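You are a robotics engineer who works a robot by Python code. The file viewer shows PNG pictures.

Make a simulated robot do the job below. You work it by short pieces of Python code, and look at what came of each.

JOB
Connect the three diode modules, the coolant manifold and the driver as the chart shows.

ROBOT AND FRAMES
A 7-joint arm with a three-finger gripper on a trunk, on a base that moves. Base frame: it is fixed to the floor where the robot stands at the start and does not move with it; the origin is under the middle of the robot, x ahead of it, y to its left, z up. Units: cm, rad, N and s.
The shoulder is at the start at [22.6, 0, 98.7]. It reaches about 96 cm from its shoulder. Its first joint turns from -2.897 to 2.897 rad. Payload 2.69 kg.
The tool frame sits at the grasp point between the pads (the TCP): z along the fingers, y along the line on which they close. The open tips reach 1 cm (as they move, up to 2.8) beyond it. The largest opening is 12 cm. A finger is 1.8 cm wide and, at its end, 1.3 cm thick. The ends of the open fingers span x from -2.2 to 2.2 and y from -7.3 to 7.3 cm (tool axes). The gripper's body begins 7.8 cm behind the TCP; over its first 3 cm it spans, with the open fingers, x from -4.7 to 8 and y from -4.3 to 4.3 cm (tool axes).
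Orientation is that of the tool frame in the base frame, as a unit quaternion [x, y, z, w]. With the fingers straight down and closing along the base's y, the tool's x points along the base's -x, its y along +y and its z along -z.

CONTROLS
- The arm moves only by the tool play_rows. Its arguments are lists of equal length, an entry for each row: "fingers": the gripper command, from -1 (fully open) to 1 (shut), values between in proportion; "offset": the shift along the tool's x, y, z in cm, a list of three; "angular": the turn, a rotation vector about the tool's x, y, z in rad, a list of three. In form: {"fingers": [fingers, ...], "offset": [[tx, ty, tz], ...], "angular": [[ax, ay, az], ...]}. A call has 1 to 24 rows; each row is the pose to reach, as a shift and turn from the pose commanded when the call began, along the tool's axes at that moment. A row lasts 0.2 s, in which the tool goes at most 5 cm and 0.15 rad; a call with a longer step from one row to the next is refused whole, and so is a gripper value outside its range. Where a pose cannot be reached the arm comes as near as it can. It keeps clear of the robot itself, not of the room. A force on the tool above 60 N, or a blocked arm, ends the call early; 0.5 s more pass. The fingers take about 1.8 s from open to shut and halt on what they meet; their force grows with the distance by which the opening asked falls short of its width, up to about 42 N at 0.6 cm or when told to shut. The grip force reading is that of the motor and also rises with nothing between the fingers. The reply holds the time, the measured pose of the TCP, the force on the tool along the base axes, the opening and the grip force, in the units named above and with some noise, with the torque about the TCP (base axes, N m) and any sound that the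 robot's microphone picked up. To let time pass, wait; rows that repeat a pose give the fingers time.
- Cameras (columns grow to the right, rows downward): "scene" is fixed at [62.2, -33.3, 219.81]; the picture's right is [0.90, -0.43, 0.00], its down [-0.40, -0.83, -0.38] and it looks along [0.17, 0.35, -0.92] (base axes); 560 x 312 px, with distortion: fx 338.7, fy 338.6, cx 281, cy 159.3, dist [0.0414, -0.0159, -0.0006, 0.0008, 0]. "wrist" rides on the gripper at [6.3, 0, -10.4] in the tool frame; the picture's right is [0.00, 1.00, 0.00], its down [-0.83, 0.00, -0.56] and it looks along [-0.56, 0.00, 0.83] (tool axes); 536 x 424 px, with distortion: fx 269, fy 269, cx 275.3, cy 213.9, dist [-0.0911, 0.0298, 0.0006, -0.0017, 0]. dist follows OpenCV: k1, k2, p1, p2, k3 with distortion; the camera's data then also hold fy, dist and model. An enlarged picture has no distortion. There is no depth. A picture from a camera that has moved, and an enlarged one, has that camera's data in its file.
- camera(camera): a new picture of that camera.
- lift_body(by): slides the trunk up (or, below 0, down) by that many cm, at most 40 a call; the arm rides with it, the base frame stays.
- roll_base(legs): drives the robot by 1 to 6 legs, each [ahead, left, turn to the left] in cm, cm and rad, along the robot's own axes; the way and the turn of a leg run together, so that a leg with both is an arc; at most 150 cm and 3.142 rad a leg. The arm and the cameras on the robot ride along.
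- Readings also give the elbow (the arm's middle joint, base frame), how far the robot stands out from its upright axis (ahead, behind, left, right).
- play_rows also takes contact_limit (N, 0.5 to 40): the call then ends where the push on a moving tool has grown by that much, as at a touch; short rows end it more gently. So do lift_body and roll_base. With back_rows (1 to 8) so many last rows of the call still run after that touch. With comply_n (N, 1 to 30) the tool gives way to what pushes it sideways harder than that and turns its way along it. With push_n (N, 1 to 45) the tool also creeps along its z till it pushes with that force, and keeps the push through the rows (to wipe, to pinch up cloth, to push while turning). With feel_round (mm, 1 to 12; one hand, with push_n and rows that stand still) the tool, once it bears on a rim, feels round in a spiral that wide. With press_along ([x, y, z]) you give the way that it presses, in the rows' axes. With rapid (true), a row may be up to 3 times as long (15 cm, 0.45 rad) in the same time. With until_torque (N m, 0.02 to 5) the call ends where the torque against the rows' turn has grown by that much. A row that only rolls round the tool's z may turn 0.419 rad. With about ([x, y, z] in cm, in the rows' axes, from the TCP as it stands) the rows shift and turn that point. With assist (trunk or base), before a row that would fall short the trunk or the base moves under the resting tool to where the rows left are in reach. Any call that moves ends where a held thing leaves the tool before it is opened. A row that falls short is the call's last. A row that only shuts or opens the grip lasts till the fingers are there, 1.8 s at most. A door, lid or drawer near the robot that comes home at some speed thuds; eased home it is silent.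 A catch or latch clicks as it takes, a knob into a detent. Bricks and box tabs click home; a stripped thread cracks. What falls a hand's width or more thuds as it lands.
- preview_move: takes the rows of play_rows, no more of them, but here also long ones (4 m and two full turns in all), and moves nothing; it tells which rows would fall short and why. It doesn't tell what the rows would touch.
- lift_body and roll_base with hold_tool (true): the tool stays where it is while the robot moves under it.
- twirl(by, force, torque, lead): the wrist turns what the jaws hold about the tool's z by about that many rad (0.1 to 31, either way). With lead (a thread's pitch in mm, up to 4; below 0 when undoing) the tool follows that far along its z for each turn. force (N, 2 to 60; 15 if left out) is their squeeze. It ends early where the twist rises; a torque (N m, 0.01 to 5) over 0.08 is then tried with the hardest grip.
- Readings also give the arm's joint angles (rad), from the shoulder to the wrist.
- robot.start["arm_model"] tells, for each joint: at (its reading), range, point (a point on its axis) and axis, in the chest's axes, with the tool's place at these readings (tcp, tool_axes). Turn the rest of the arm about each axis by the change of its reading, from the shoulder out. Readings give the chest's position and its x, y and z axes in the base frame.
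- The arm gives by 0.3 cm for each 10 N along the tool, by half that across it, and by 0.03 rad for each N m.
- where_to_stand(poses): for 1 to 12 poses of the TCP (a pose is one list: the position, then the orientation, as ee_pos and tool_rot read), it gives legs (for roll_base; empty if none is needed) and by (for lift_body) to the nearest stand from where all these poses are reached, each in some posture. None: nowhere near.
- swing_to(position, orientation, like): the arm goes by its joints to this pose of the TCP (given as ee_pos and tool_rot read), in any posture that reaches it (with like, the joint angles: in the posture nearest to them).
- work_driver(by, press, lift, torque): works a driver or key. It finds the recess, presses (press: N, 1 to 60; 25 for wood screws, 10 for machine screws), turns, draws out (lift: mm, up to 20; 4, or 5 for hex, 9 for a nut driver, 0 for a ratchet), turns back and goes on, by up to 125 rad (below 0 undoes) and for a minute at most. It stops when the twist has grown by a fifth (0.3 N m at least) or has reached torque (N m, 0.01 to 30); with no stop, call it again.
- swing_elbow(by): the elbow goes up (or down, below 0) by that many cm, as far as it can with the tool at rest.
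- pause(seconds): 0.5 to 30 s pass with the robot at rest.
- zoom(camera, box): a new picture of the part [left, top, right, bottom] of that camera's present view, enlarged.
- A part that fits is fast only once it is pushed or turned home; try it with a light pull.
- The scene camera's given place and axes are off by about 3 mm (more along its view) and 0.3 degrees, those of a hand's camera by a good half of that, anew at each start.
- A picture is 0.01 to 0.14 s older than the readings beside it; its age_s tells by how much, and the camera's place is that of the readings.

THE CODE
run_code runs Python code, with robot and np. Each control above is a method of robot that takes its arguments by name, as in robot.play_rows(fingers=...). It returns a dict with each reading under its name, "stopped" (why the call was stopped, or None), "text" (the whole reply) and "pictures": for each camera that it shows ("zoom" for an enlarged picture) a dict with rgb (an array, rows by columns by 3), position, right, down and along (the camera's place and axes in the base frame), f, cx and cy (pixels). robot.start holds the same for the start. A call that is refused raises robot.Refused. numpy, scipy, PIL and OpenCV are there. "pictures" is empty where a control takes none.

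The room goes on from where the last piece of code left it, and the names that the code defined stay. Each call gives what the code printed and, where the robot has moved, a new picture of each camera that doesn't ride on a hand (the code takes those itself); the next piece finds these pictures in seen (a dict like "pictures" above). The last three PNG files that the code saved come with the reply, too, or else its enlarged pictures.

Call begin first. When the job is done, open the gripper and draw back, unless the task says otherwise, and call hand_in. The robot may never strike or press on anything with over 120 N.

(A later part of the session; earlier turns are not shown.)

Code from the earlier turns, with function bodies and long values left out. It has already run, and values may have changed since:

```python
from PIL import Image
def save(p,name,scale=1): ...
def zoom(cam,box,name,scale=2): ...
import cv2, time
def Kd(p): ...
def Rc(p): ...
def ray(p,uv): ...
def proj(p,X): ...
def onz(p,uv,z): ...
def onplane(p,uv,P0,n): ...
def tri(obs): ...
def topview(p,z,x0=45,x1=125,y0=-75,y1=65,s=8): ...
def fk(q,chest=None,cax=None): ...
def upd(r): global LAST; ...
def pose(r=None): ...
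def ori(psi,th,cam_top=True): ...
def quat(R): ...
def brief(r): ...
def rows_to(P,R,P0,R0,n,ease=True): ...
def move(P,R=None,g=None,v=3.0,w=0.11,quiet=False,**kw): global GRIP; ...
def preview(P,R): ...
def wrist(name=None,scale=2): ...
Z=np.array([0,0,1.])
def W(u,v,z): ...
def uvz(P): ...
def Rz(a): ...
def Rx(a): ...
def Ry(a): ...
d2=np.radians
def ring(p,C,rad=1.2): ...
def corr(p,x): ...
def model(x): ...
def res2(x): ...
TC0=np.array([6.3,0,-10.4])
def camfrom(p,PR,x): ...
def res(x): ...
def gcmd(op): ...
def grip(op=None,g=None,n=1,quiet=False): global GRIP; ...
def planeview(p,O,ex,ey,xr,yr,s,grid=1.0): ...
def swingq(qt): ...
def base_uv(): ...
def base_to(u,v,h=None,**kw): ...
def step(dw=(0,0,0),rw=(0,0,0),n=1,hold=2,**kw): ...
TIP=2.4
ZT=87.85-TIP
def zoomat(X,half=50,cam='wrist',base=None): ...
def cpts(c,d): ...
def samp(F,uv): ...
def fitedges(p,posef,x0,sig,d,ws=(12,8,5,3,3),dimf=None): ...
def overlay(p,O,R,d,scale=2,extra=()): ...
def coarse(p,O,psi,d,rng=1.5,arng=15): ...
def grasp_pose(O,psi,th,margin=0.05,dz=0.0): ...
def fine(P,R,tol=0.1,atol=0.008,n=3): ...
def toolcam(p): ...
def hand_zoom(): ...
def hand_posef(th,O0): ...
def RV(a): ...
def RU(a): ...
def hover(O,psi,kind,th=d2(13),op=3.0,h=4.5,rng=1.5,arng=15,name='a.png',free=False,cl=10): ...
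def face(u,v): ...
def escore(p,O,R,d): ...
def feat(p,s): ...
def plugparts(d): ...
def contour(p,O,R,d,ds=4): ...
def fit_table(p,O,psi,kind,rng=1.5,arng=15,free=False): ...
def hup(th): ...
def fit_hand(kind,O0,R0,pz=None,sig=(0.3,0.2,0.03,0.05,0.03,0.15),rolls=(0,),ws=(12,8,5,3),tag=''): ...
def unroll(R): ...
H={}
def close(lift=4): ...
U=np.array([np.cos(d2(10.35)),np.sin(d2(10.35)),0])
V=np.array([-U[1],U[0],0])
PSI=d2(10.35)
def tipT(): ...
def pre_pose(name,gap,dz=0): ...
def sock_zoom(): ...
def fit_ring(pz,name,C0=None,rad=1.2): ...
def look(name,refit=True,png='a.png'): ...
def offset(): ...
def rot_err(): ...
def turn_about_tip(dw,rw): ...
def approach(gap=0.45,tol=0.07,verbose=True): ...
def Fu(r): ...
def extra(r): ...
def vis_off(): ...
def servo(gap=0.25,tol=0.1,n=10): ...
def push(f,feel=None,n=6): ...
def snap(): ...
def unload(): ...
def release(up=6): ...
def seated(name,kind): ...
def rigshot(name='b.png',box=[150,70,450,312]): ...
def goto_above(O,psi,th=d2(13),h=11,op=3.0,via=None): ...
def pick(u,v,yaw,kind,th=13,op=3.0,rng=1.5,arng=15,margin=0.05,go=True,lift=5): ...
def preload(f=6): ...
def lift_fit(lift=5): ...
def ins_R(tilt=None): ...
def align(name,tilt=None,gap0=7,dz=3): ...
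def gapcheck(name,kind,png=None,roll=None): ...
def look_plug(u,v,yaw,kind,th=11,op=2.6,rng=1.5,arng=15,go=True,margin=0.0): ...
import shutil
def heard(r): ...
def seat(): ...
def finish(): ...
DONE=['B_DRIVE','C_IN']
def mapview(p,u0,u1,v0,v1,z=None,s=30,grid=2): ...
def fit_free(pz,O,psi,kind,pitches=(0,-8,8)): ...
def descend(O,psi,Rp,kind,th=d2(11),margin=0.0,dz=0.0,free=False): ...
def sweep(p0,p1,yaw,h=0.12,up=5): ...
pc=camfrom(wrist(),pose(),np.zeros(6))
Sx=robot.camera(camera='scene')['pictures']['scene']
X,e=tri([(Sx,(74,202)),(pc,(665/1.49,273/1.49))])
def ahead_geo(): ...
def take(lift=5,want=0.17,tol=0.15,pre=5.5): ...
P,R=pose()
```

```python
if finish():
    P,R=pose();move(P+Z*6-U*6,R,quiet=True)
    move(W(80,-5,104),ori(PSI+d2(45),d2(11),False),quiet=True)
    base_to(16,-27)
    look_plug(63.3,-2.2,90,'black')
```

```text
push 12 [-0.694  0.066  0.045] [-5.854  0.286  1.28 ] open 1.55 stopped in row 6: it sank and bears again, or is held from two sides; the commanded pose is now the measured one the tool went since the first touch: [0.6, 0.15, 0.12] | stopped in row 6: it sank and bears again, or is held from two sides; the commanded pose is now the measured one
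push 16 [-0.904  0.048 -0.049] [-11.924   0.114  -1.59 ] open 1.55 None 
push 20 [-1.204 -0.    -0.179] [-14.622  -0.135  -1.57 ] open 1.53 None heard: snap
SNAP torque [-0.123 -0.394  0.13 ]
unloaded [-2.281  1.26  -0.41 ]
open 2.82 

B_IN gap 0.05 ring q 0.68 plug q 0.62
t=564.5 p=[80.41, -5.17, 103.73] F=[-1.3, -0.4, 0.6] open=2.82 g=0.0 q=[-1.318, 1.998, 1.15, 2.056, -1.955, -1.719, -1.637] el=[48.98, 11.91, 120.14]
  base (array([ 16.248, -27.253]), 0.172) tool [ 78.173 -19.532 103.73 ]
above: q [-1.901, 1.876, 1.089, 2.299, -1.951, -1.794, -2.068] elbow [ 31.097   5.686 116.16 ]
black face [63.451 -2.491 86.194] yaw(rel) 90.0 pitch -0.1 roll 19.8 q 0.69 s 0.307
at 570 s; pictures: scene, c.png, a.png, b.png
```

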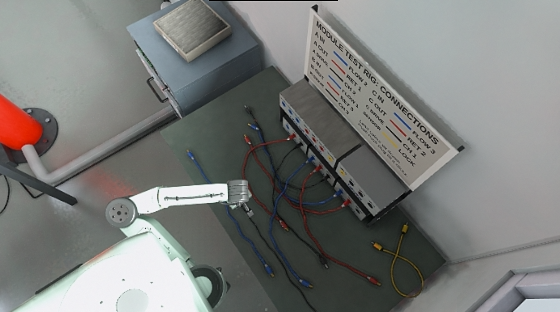

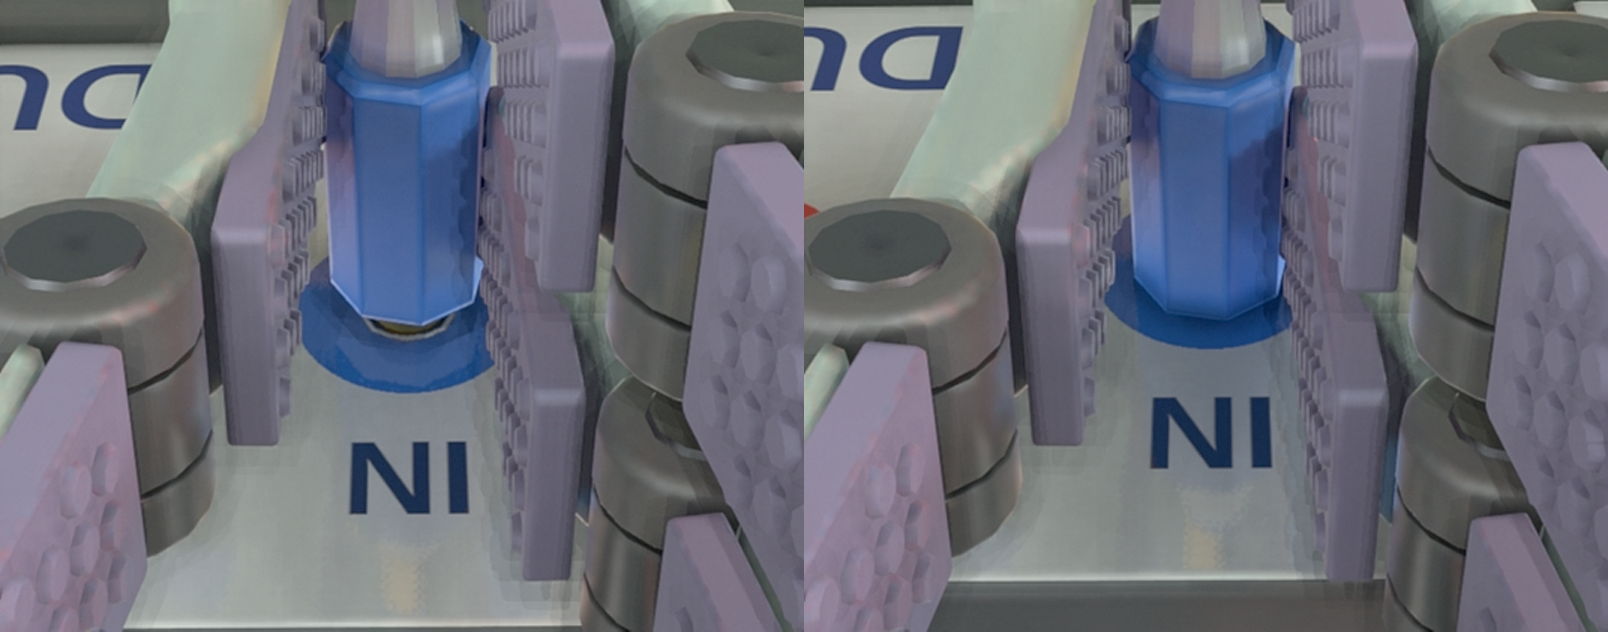

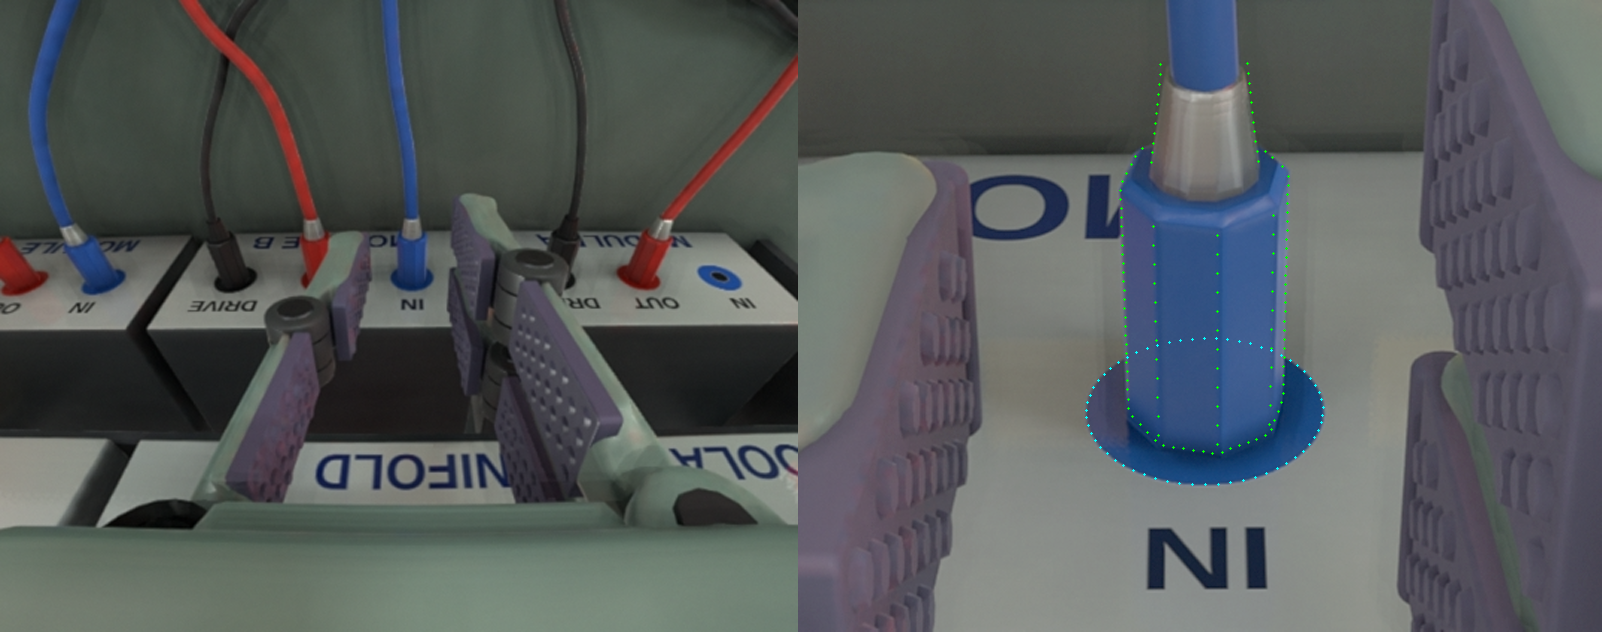

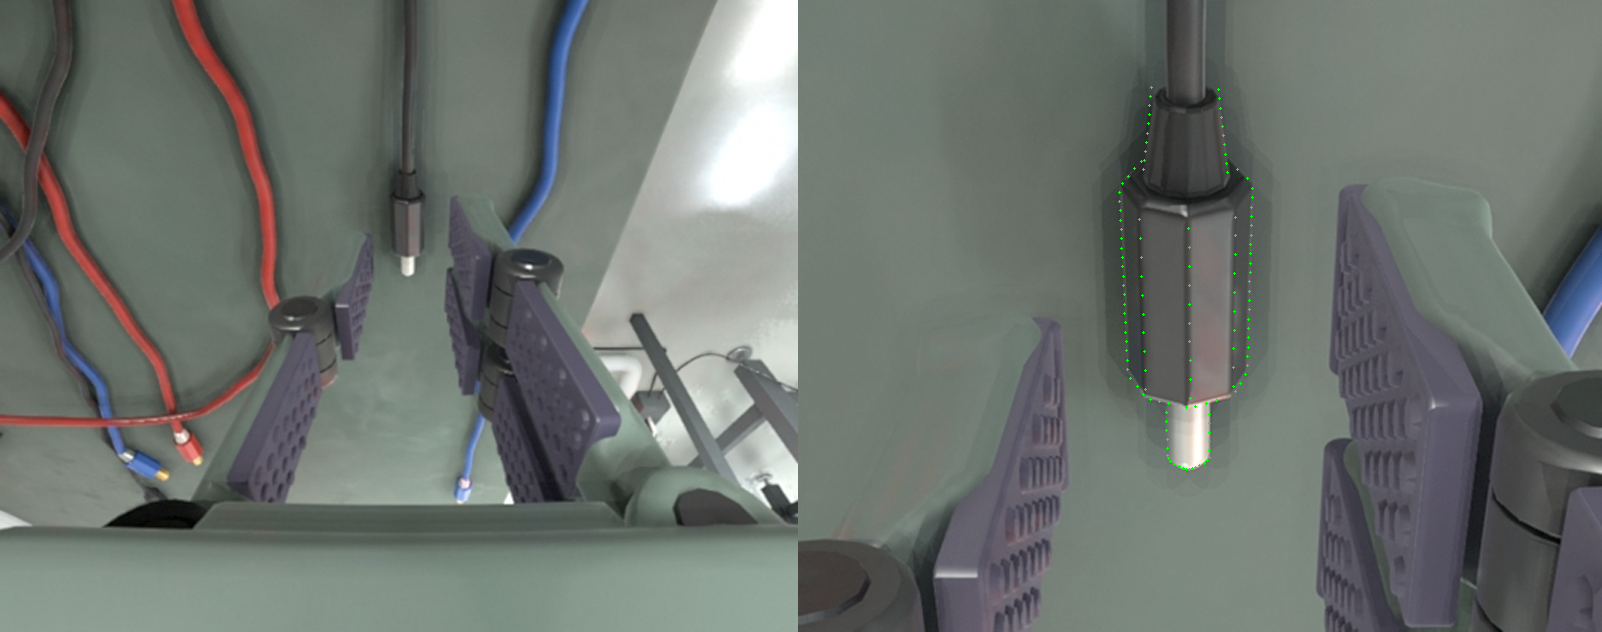

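```python
take(5,want=0.27,tol=0.13)
P,R=pose();move(P+Z*12,R,quiet=True,v=2)
move(W(74,-20,107),ori(PSI+d2(50),d2(12),False),quiet=True,v=2)
move(W(83,-33,104),ori(PSI+d2(15),d2(12),False),quiet=True,v=2)
zs=rigshot('d.png')
align('C_DRIVE',12.8,gap0=6,dz=7)
zs=rigshot('b.png')
```

```text
touch True [ 0.041 -0.012  0.044]
hand open: face [-2.153 -0.002  2.746] tip [-3.617 -0.01   3.021] lean 10.6 yaw -0.3 ahead 2.62 up -2.3 q 0.66 s 0.311
preload [-0.14, 0.43, 7.88] 7 z 88.24
hand pre: face [-2.185 -0.005  2.664] tip [-3.649 -0.012  2.938] lean 10.6 yaw -0.3 ahead 2.64 up -2.22 q 0.67 s 0.312
lead over fingers -0.07
preload [-0.13, 0.2, 8.24] 3 z 88.1
hand pre: face [-2.574  0.009  2.722] tip [-4.039  0.002  2.995] lean 10.6 yaw -0.3 ahead 3.03 up -2.2 q 0.65 s 0.309
lead over fingers 0.33
grip 1.57 41.8 [-3.91, -0.92, 8.06]
lifted: opening 1.57 41.9 [-0.24, -0.2, -0.38] None
hand shut: face [-2.68   0.008  2.771] tip [-4.153  0.008  2.993] lean 8.6 yaw 0.0 ahead 3.06 up -2.34 q 0.73 s 0.35
q [-0.791, 1.768, 1.424, 1.841, -1.602, -1.546, -1.082] elbow [ 66.194  -5.136 111.51 ] open 1.57
hand now: face [-2.684  0.026  2.773] tip [-4.157  0.033  2.996] lean 8.6 yaw 0.3 ahead 3.07 up -2.34 q 0.67 s 0.315
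C_DRIVE hole-tip (u,v,z) [ 2.6   -0.226 -0.2  ] ring q 1.0 ring-map [-0.052 -0.182 -0.208] axis [0.997 0.004 0.077]
  vis [ 2.46  -0.226 -0.09 ] 1.0
  vis [ 1.761 -0.008 -0.09 ] 0.9
  vis [ 1.137 -0.074 -0.047] 0.87
  vis [ 0.55   0.005 -0.034] 0.77
  vis [ 0.399 -0.024 -0.04 ] 0.74
at 606 s; pictures: scene, d.png, a.png, b.png
```

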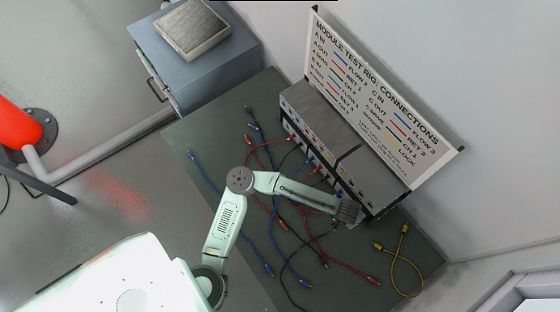

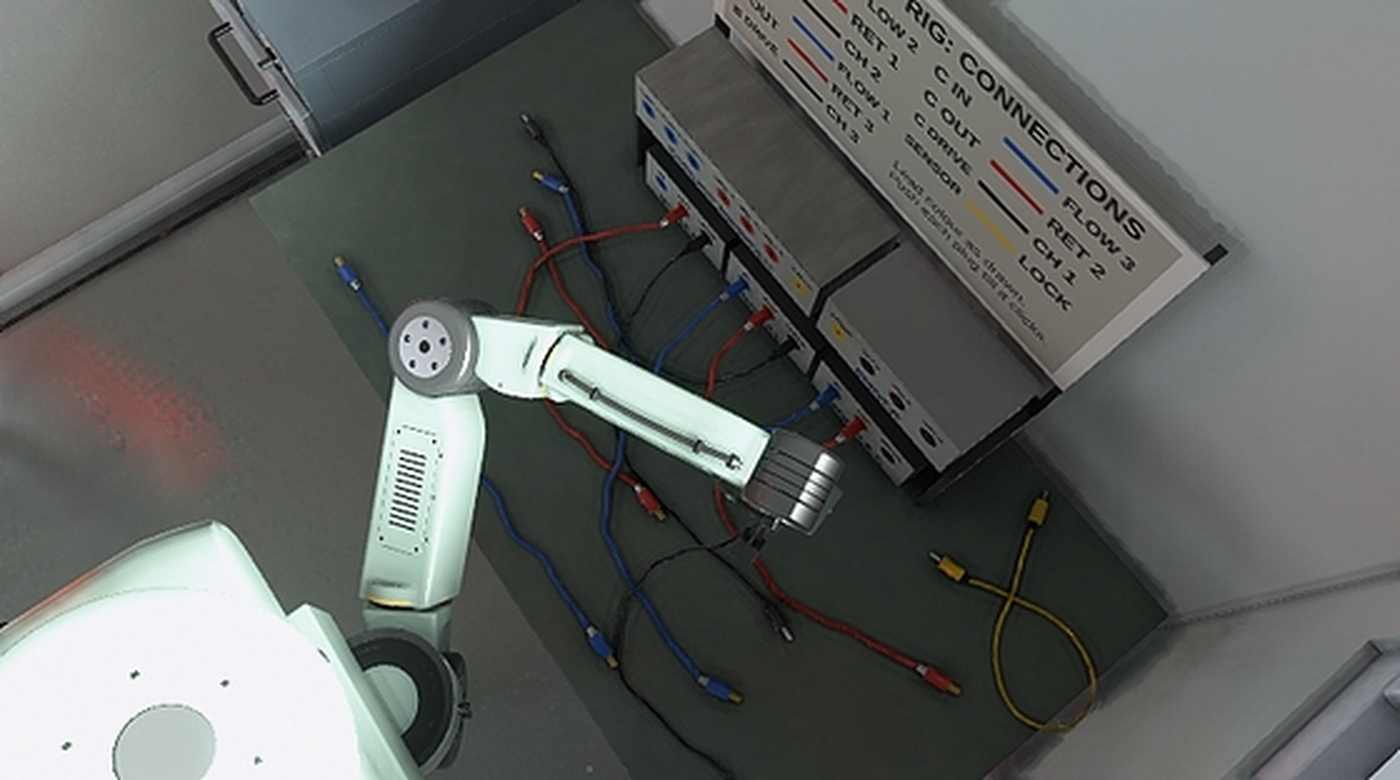

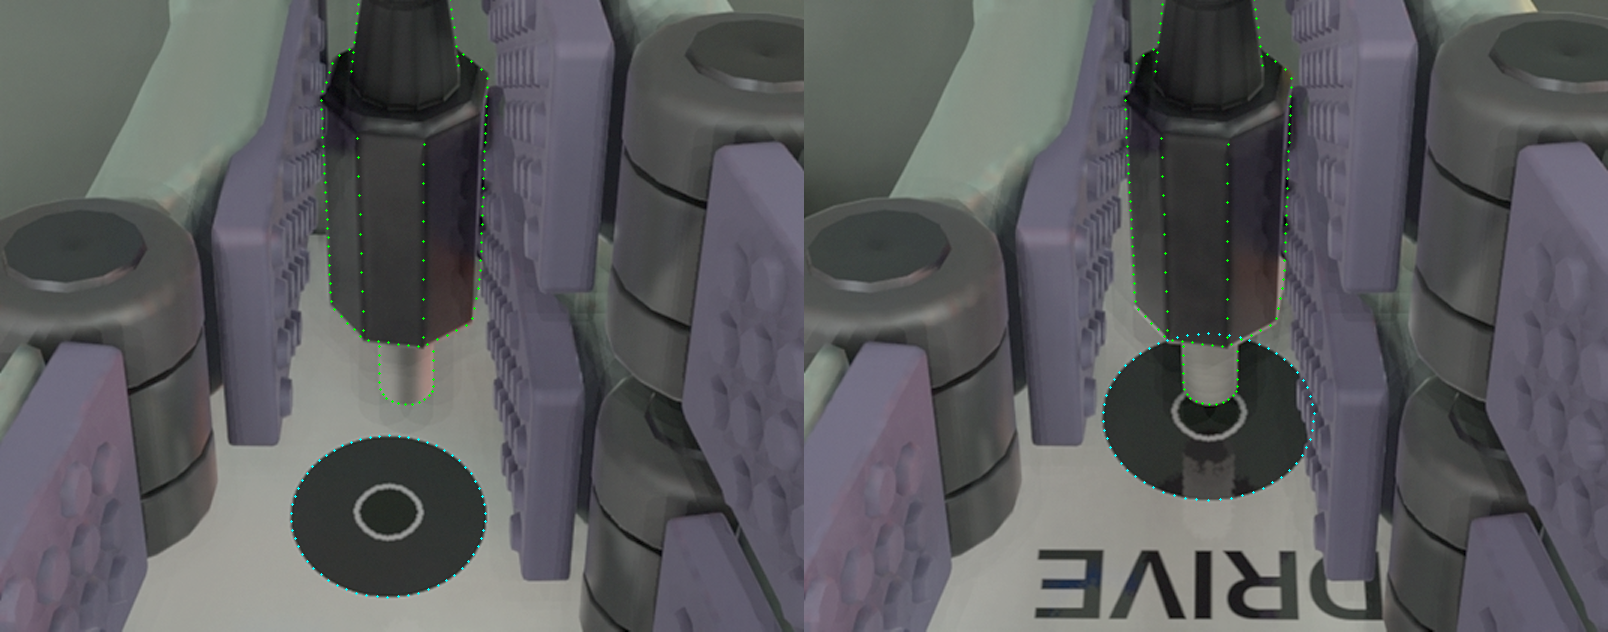

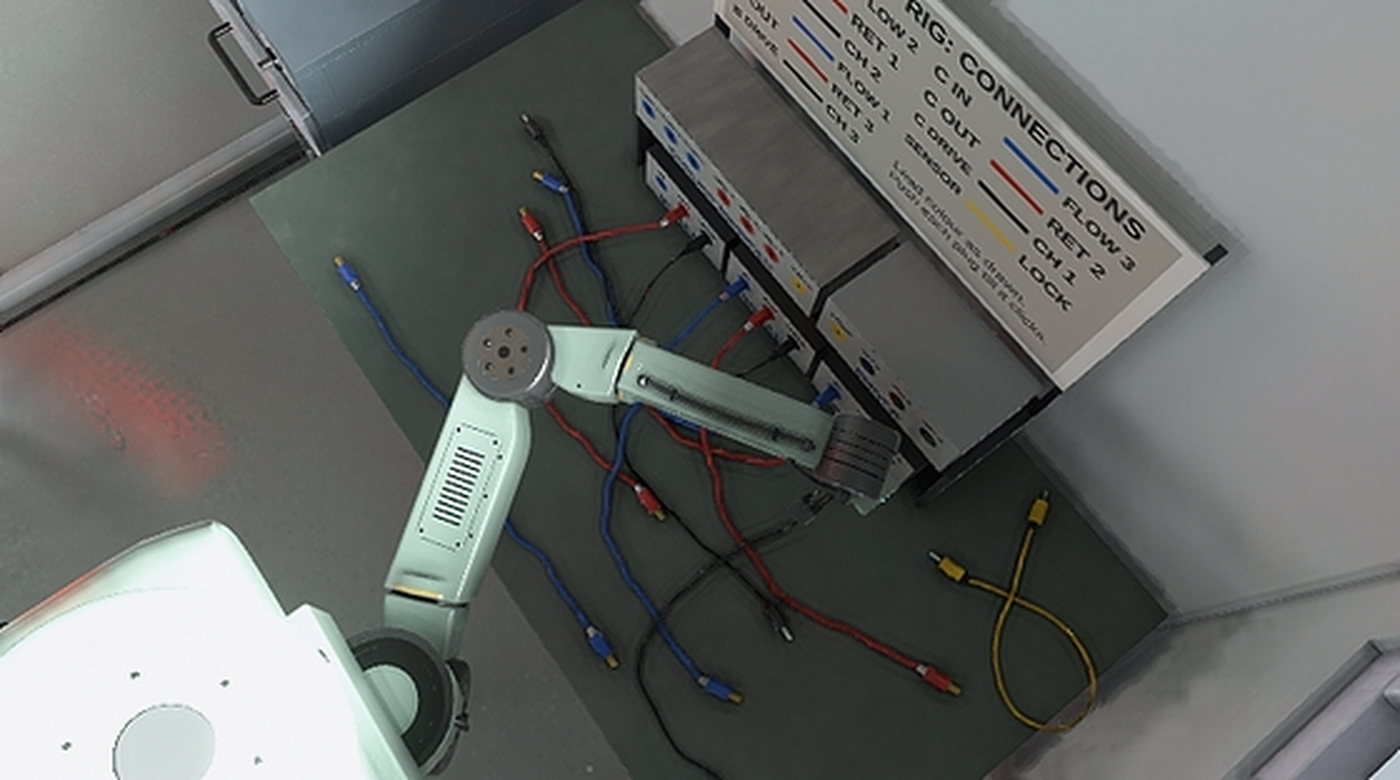

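```python
def retilt(deg):
    rw=V*d2(deg);step(turn_about_tip(-U*0.4,rw),rw,n=2,hold=2);print('axis',uvz(pose()[1]@H['R'][:,0]))
retilt(2.0)
servo();Image.fromarray(H['im']).save('b.png')
if finish():
    P,R=pose();move(P+Z*7-U*6,R,quiet=True)
```

```text
axis [0.999 0.004 0.041]
  vis [ 0.885 -0.067  0.023] 0.86
  vis [ 0.275 -0.095  0.033] 0.78
  vis [ 0.305  0.061 -0.119] 0.62
  vis [0.291 0.041 0.004] 0.67
push 12 [-1.312 -0.007  0.191] [-4.183  0.418  0.2  ] open 1.54 stopped in row 6: it sank and bears again, or is held from two sides; the commanded pose is now the measured one the tool went since the first touch: [0.66, 0.13, 0.09] | stopped in row 6: it sank and bears again, or is held from two sides; the commanded pose is now the measured one
push 16 [-1.598 -0.073  0.099] [-9.444  0.779 -1.69 ] open 1.54 None heard: snap
push 20 [-1.634 -0.087  0.092] [-18.446   2.586  -2.54 ] open 1.54 None 
SNAP torque [0.034 0.299 0.1  ]
unloaded [-4.702 -0.31  -0.16 ]
open 2.76 

C_DRIVE gap -0.01 ring q 0.76 plug q 0.62
at 627 s; pictures: scene, b.png, c.png, a.png
```

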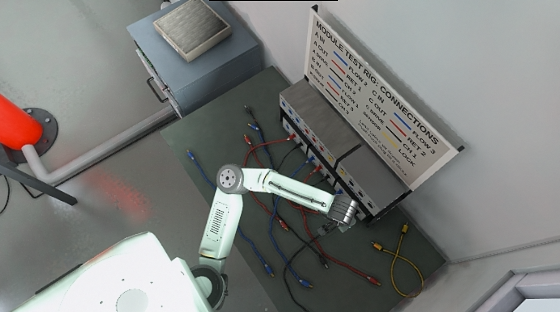

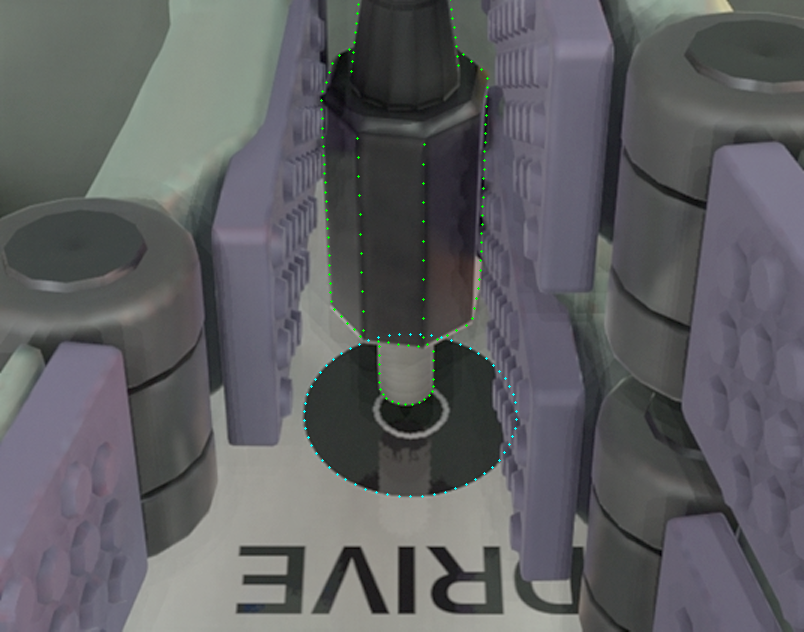

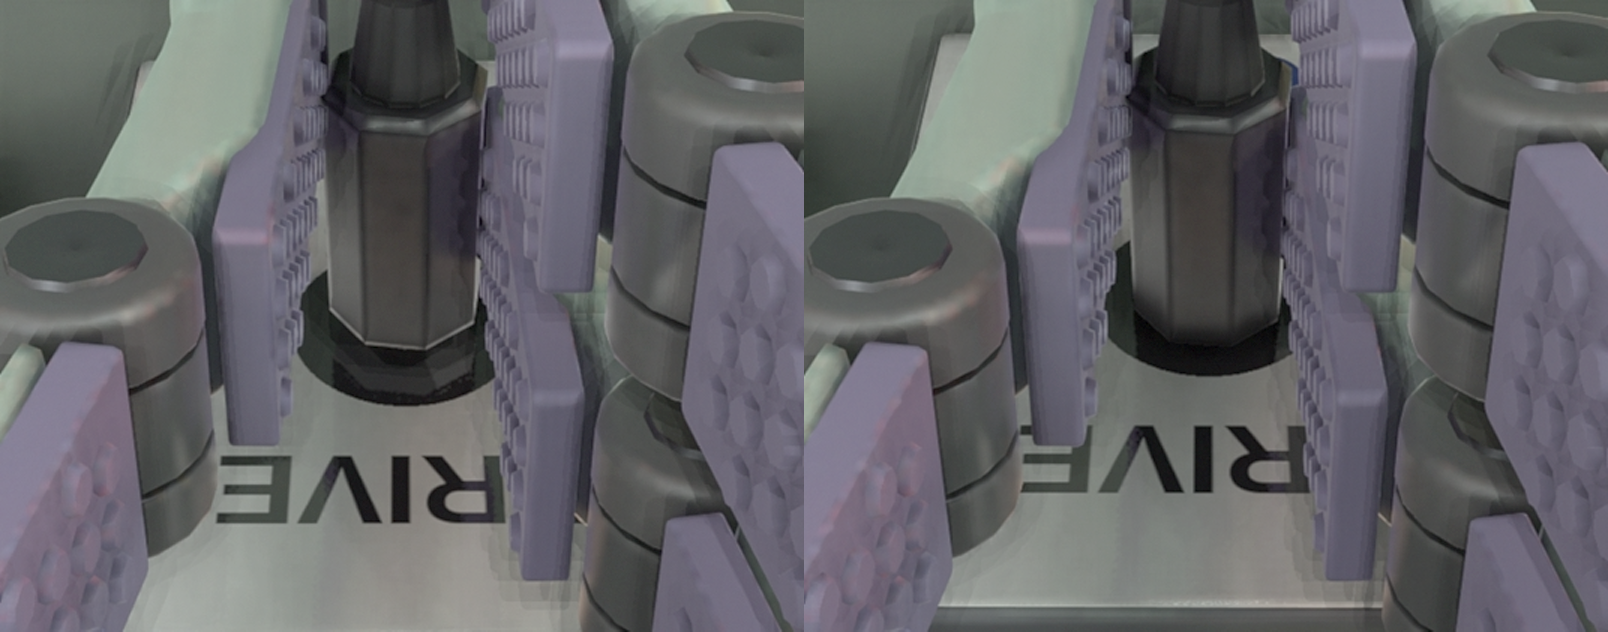

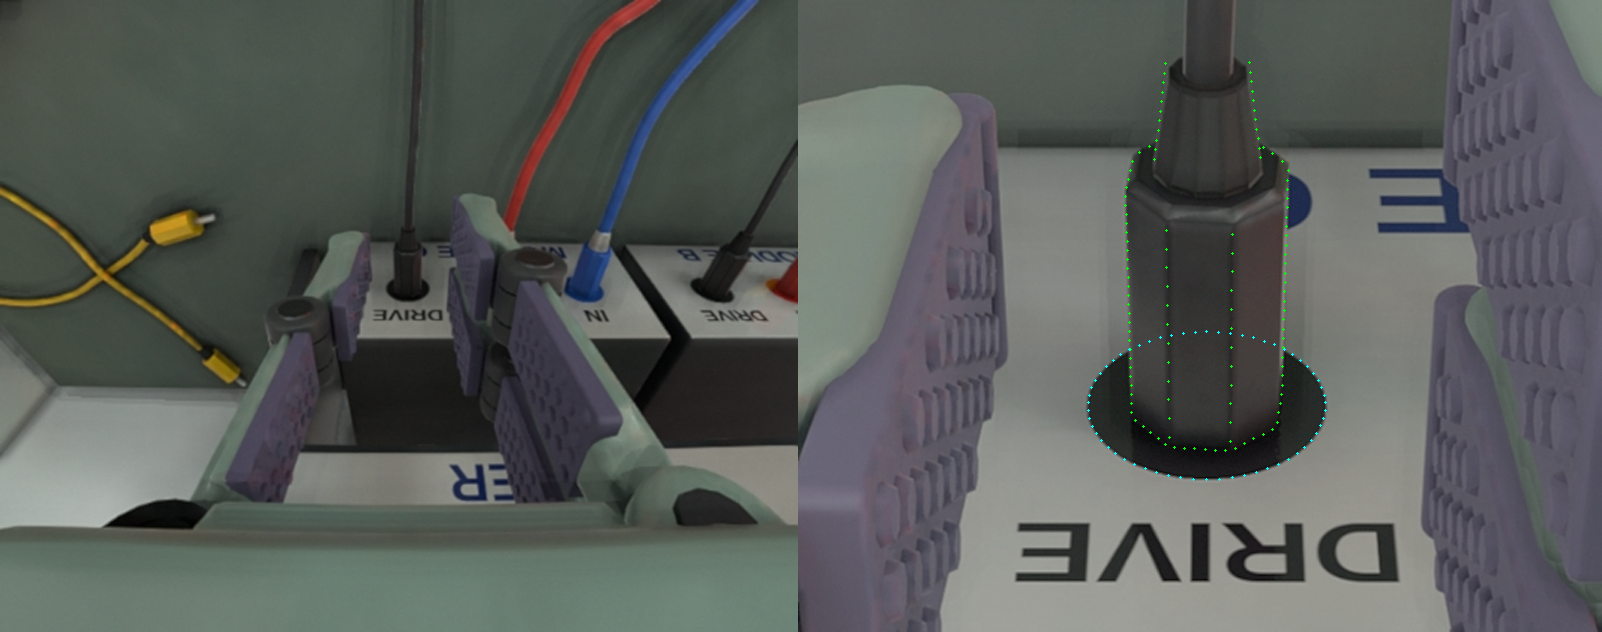

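```python
move(W(76,-15,106),ori(PSI+d2(45),d2(11),False),quiet=True)
base_to(14,-10)
look_plug(58.2,27.3,90,'blue',margin=0.1)
```

```text
t=631.1 p=[72.34, 15.24, 106.06] F=[1.0, -0.3, -0.2] open=2.76 g=0.0 q=[-1.389, 1.895, 1.033, 2.042, -1.929, -1.864, -1.562] el=[40.96, 29.82, 116.93]
  base (array([13.633, -9.565]), 0.17) tool [ 73.901   1.995 106.06 ]
above: q [-2.084, 1.845, 1.189, 2.108, -1.81, -1.761, -1.662] elbow [ 22.847  21.627 114.85 ]
blue face [58.256 26.965 86.208] yaw(rel) 89.8 pitch -0.3 roll -18.7 q 0.83 s 0.38
at 638 s; pictures: scene, b.png
```

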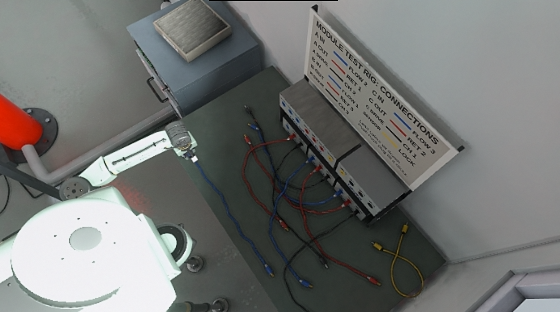

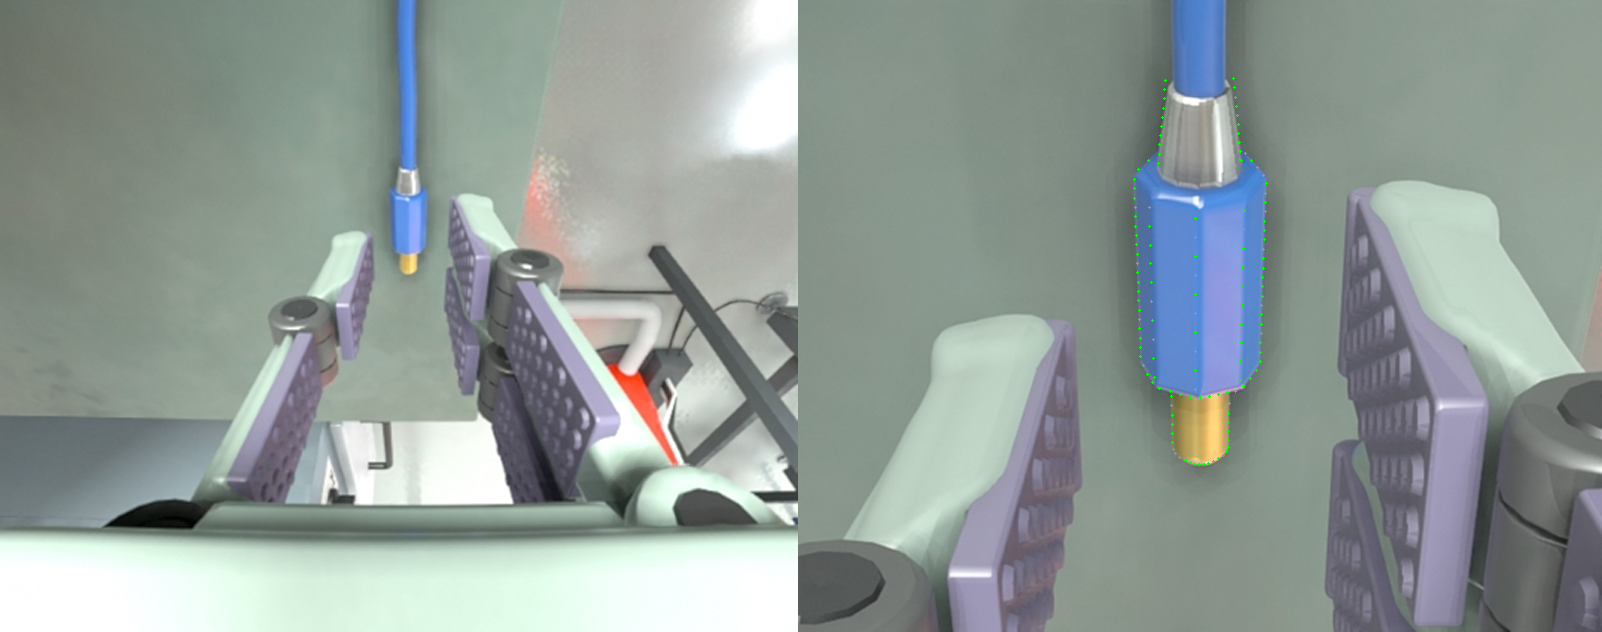

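```python
def auto_tilt():
    O=H['O'];lean=np.degrees(np.arctan2(H['R'][2,0],-H['R'][0,0]))
    for t in np.arange(max(lean,9),16,0.1):
        h=hup(d2(t))[0]
        if O@h-(4.7*np.cos(d2(t))-9.3*np.sin(d2(t)))>(0.36 if H['kind']=='black' else 0.24): break
    print('lean',round(lean,1),'tilt',round(t,1));return t
take(5,want=0.25,tol=0.13)
P,R=pose();move(P+Z*6+U*6,R,quiet=True,v=2)
move(W(80,20,103),ori(PSI+d2(45),d2(12),False),quiet=True,v=2)
align('A_IN',auto_tilt(),gap0=5,dz=7)
zs=rigshot('b.png')
```

```text
touch True [-0.014  0.005 -0.016]
hand open: face [-2.189  0.008  2.647] tip [-3.652  0.006  2.925] lean 10.8 yaw -0.1 ahead 2.65 up -2.19 q 0.83 s 0.37
preload [0.27, -1.89, 7.92] 8 z 88.13
hand pre: face [-2.323  0.047  2.549] tip [-3.787  0.044  2.826] lean 10.7 yaw -0.1 ahead 2.76 up -2.07 q 0.82 s 0.37
lead over fingers 0.18
grip 1.62 41.6 [-3.57, -1.06, 7.81]
lifted: opening 1.55 41.7 [0.14, -0.07, -0.47] None
hand shut: face [-2.363  0.016  2.622] tip [-3.828  0.012  2.891] lean 10.4 yaw -0.1 ahead 2.8 up -2.15 q 0.63 s 0.36
lean 10.4 tilt 12.3
q [-1.208, 1.691, 1.401, 1.593, -1.607, -1.536, -0.415] elbow [ 52.637  21.767 108.57 ] open 1.55
hand now: face [-2.361  0.019  2.63 ] tip [-3.826  0.018  2.903] lean 10.5 yaw -0.0 ahead 2.8 up -2.15 q 0.64 s 0.351
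A_IN hole-tip (u,v,z) [ 2.569 -0.087 -0.078] ring q 1.0 ring-map [ 0.081 -0.05  -0.263] axis [0.999 0.004 0.035]
  vis [ 2.429 -0.084  0.023] 1.0
  vis [ 1.918 -0.039  0.03 ] 1.0
  vis [ 1.428 -0.009  0.024] 0.83
  vis [ 0.742 -0.047 -0.068] 0.78
  vis [ 0.416 -0.047  0.073] 0.77
  vis [ 0.297  0.044 -0.06 ] 0.66
at 673 s; pictures: scene, c.png, a.png, b.png
```

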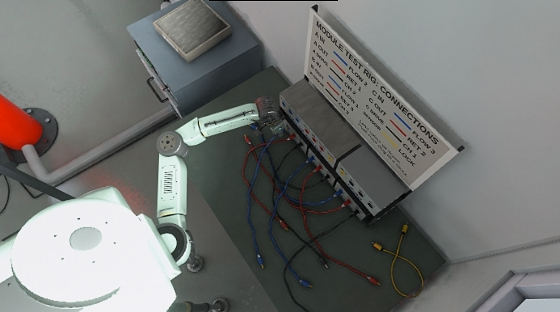

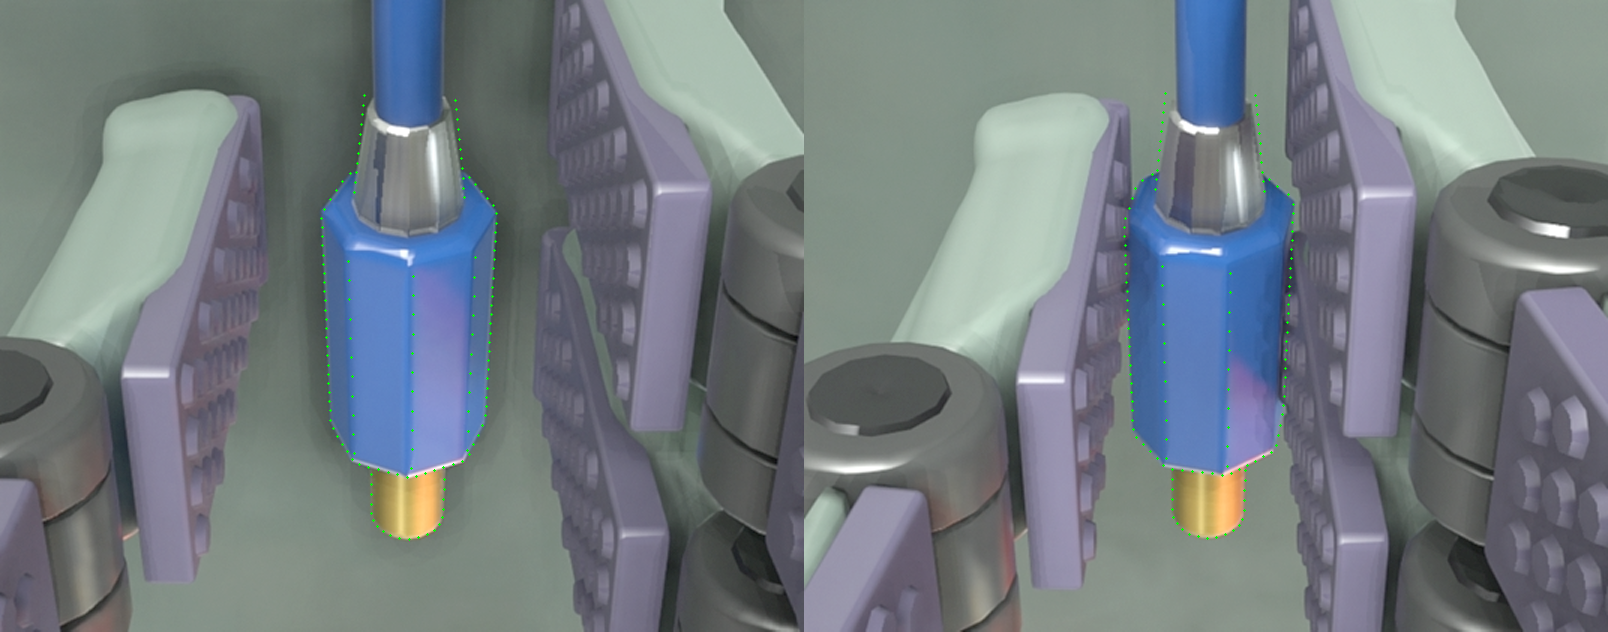

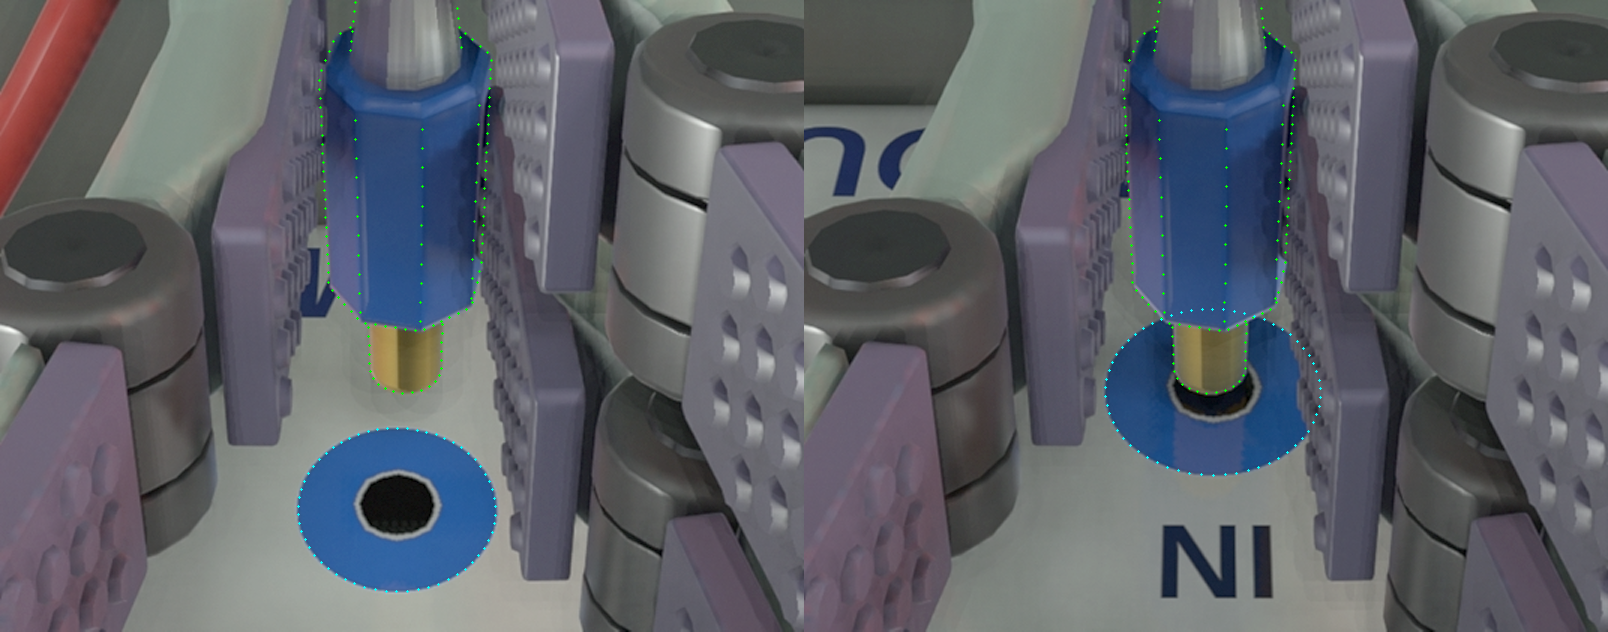

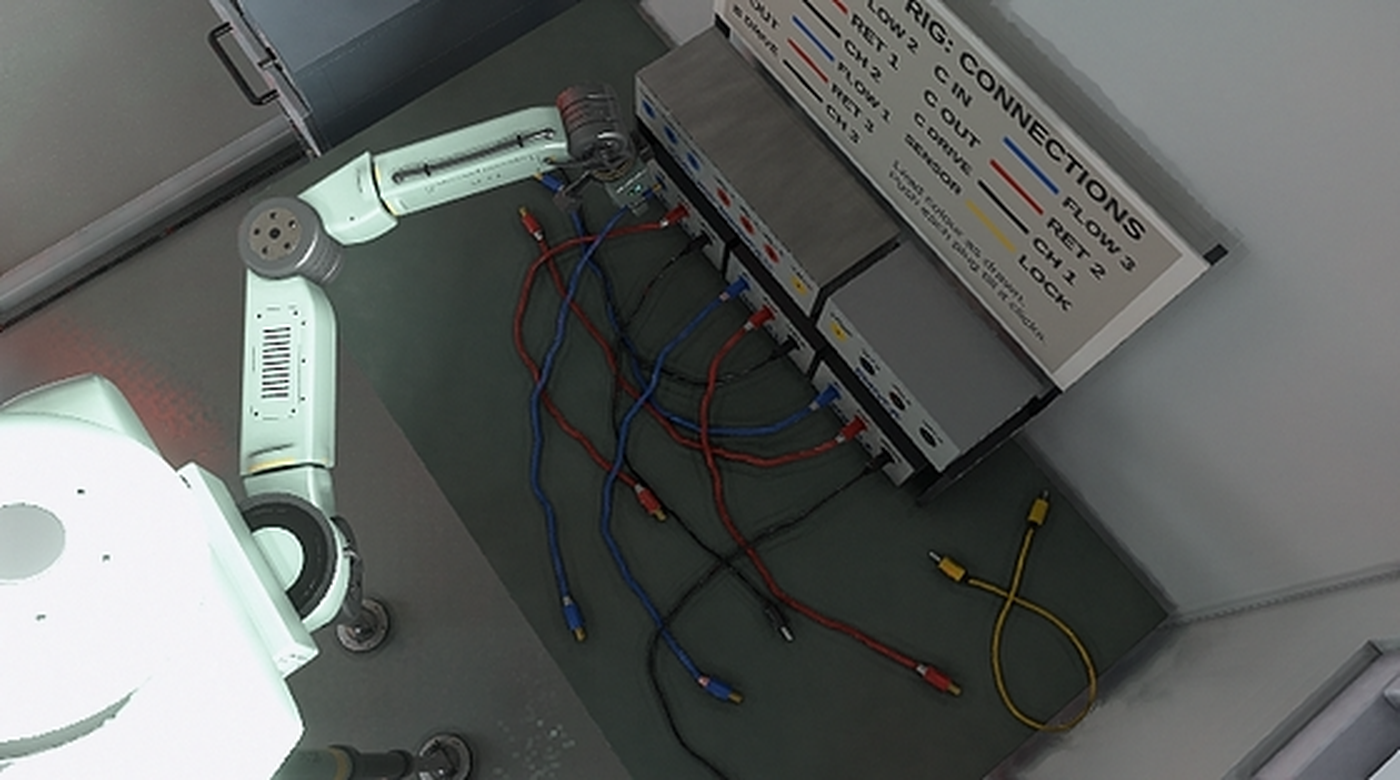

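```python
def scenemap(name='b.png',s=11):
    ims=[]
    za=robot.zoom(camera='scene',box=[170,85,345,215])['pictures']['zoom']
    zb_=robot.zoom(camera='scene',box=[230,180,440,312])['pictures']['zoom']
    zc_=robot.zoom(camera='scene',box=[150,70,450,312])['pictures']['zoom']
    args=(W(0,0,ZT+0.6),-V,U,(-45,72),(50,116),s)
    out=planeview(zc_,*args,grid=0)
    for z in (za,zb_):
        im=planeview(z,*args,grid=0);m=cv2.erode((im.sum(2)>0).astype(np.uint8),np.ones((7,7),np.uint8))>0;out[m]=im[m]
    out=(255*(out/255.)**0.75).astype(np.uint8);ov=out.copy()
    for v in range(40,-71,-10):
        c=int((45-v)*s);cv2.line(ov,(c,0),(c,ov.shape[0]),(0,255,255),1);cv2.putText(out,str(v),(c+2,12),0,0.45,(255,255,0),1)
    for u in range(60,116,10):
        c=int((116-u)*s);cv2.line(ov,(0,c),(ov.shape[1],c),(0,255,255),1);cv2.putText(out,str(u),(2,c-2),0,0.45,(255,255,0),1)
    Image.fromarray(cv2.addWeighted(out,0.85,ov,0.15,0)).save(name)
if finish():
    P,R=pose();move(P+Z*8-U*8,R,quiet=True)
    move(W(62,28,108),ori(PSI+d2(30),d2(11),False),quiet=True)
    scenemap()
```

```text
push 12 [-0.899  0.166 -0.027] [-5.894  0.345  0.84 ] open 1.55 stopped in row 6: it sank and bears again, or is held from two sides; the commanded pose is now the measured one the tool went since the first touch: [0.65, 0.11, 0.13] | stopped in row 6: it sank and bears again, or is held from two sides; the commanded pose is now the measured one
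push 16 [-1.006  0.194 -0.03 ] [-12.372  -0.729  -0.46 ] open 1.5 None 
push 20 [-1.396  0.167 -0.098] [-14.628   0.11   -0.78 ] open 1.5 None heard: snap
SNAP torque [0.146 0.522 0.1  ]
unloaded [-5.425  0.076 -0.33 ]
open 2.77 

A_IN gap 0.04 ring q 0.76 plug q 0.66
t=694.4 p=[56.31, 38.93, 107.73] F=[-0.5, 0.4, 0.4] open=2.77 g=0.1 q=[-1.995, 1.864, 1.075, 1.805, -1.915, -1.784, -0.478] el=[21.07, 26.46, 115.66]
  joints allow a turn about the tool's z of: [3.491, -0.349]
  err 0.51 cm 0.011 rad
at 694 s; pictures: scene, c.png, a.png, b.png
```

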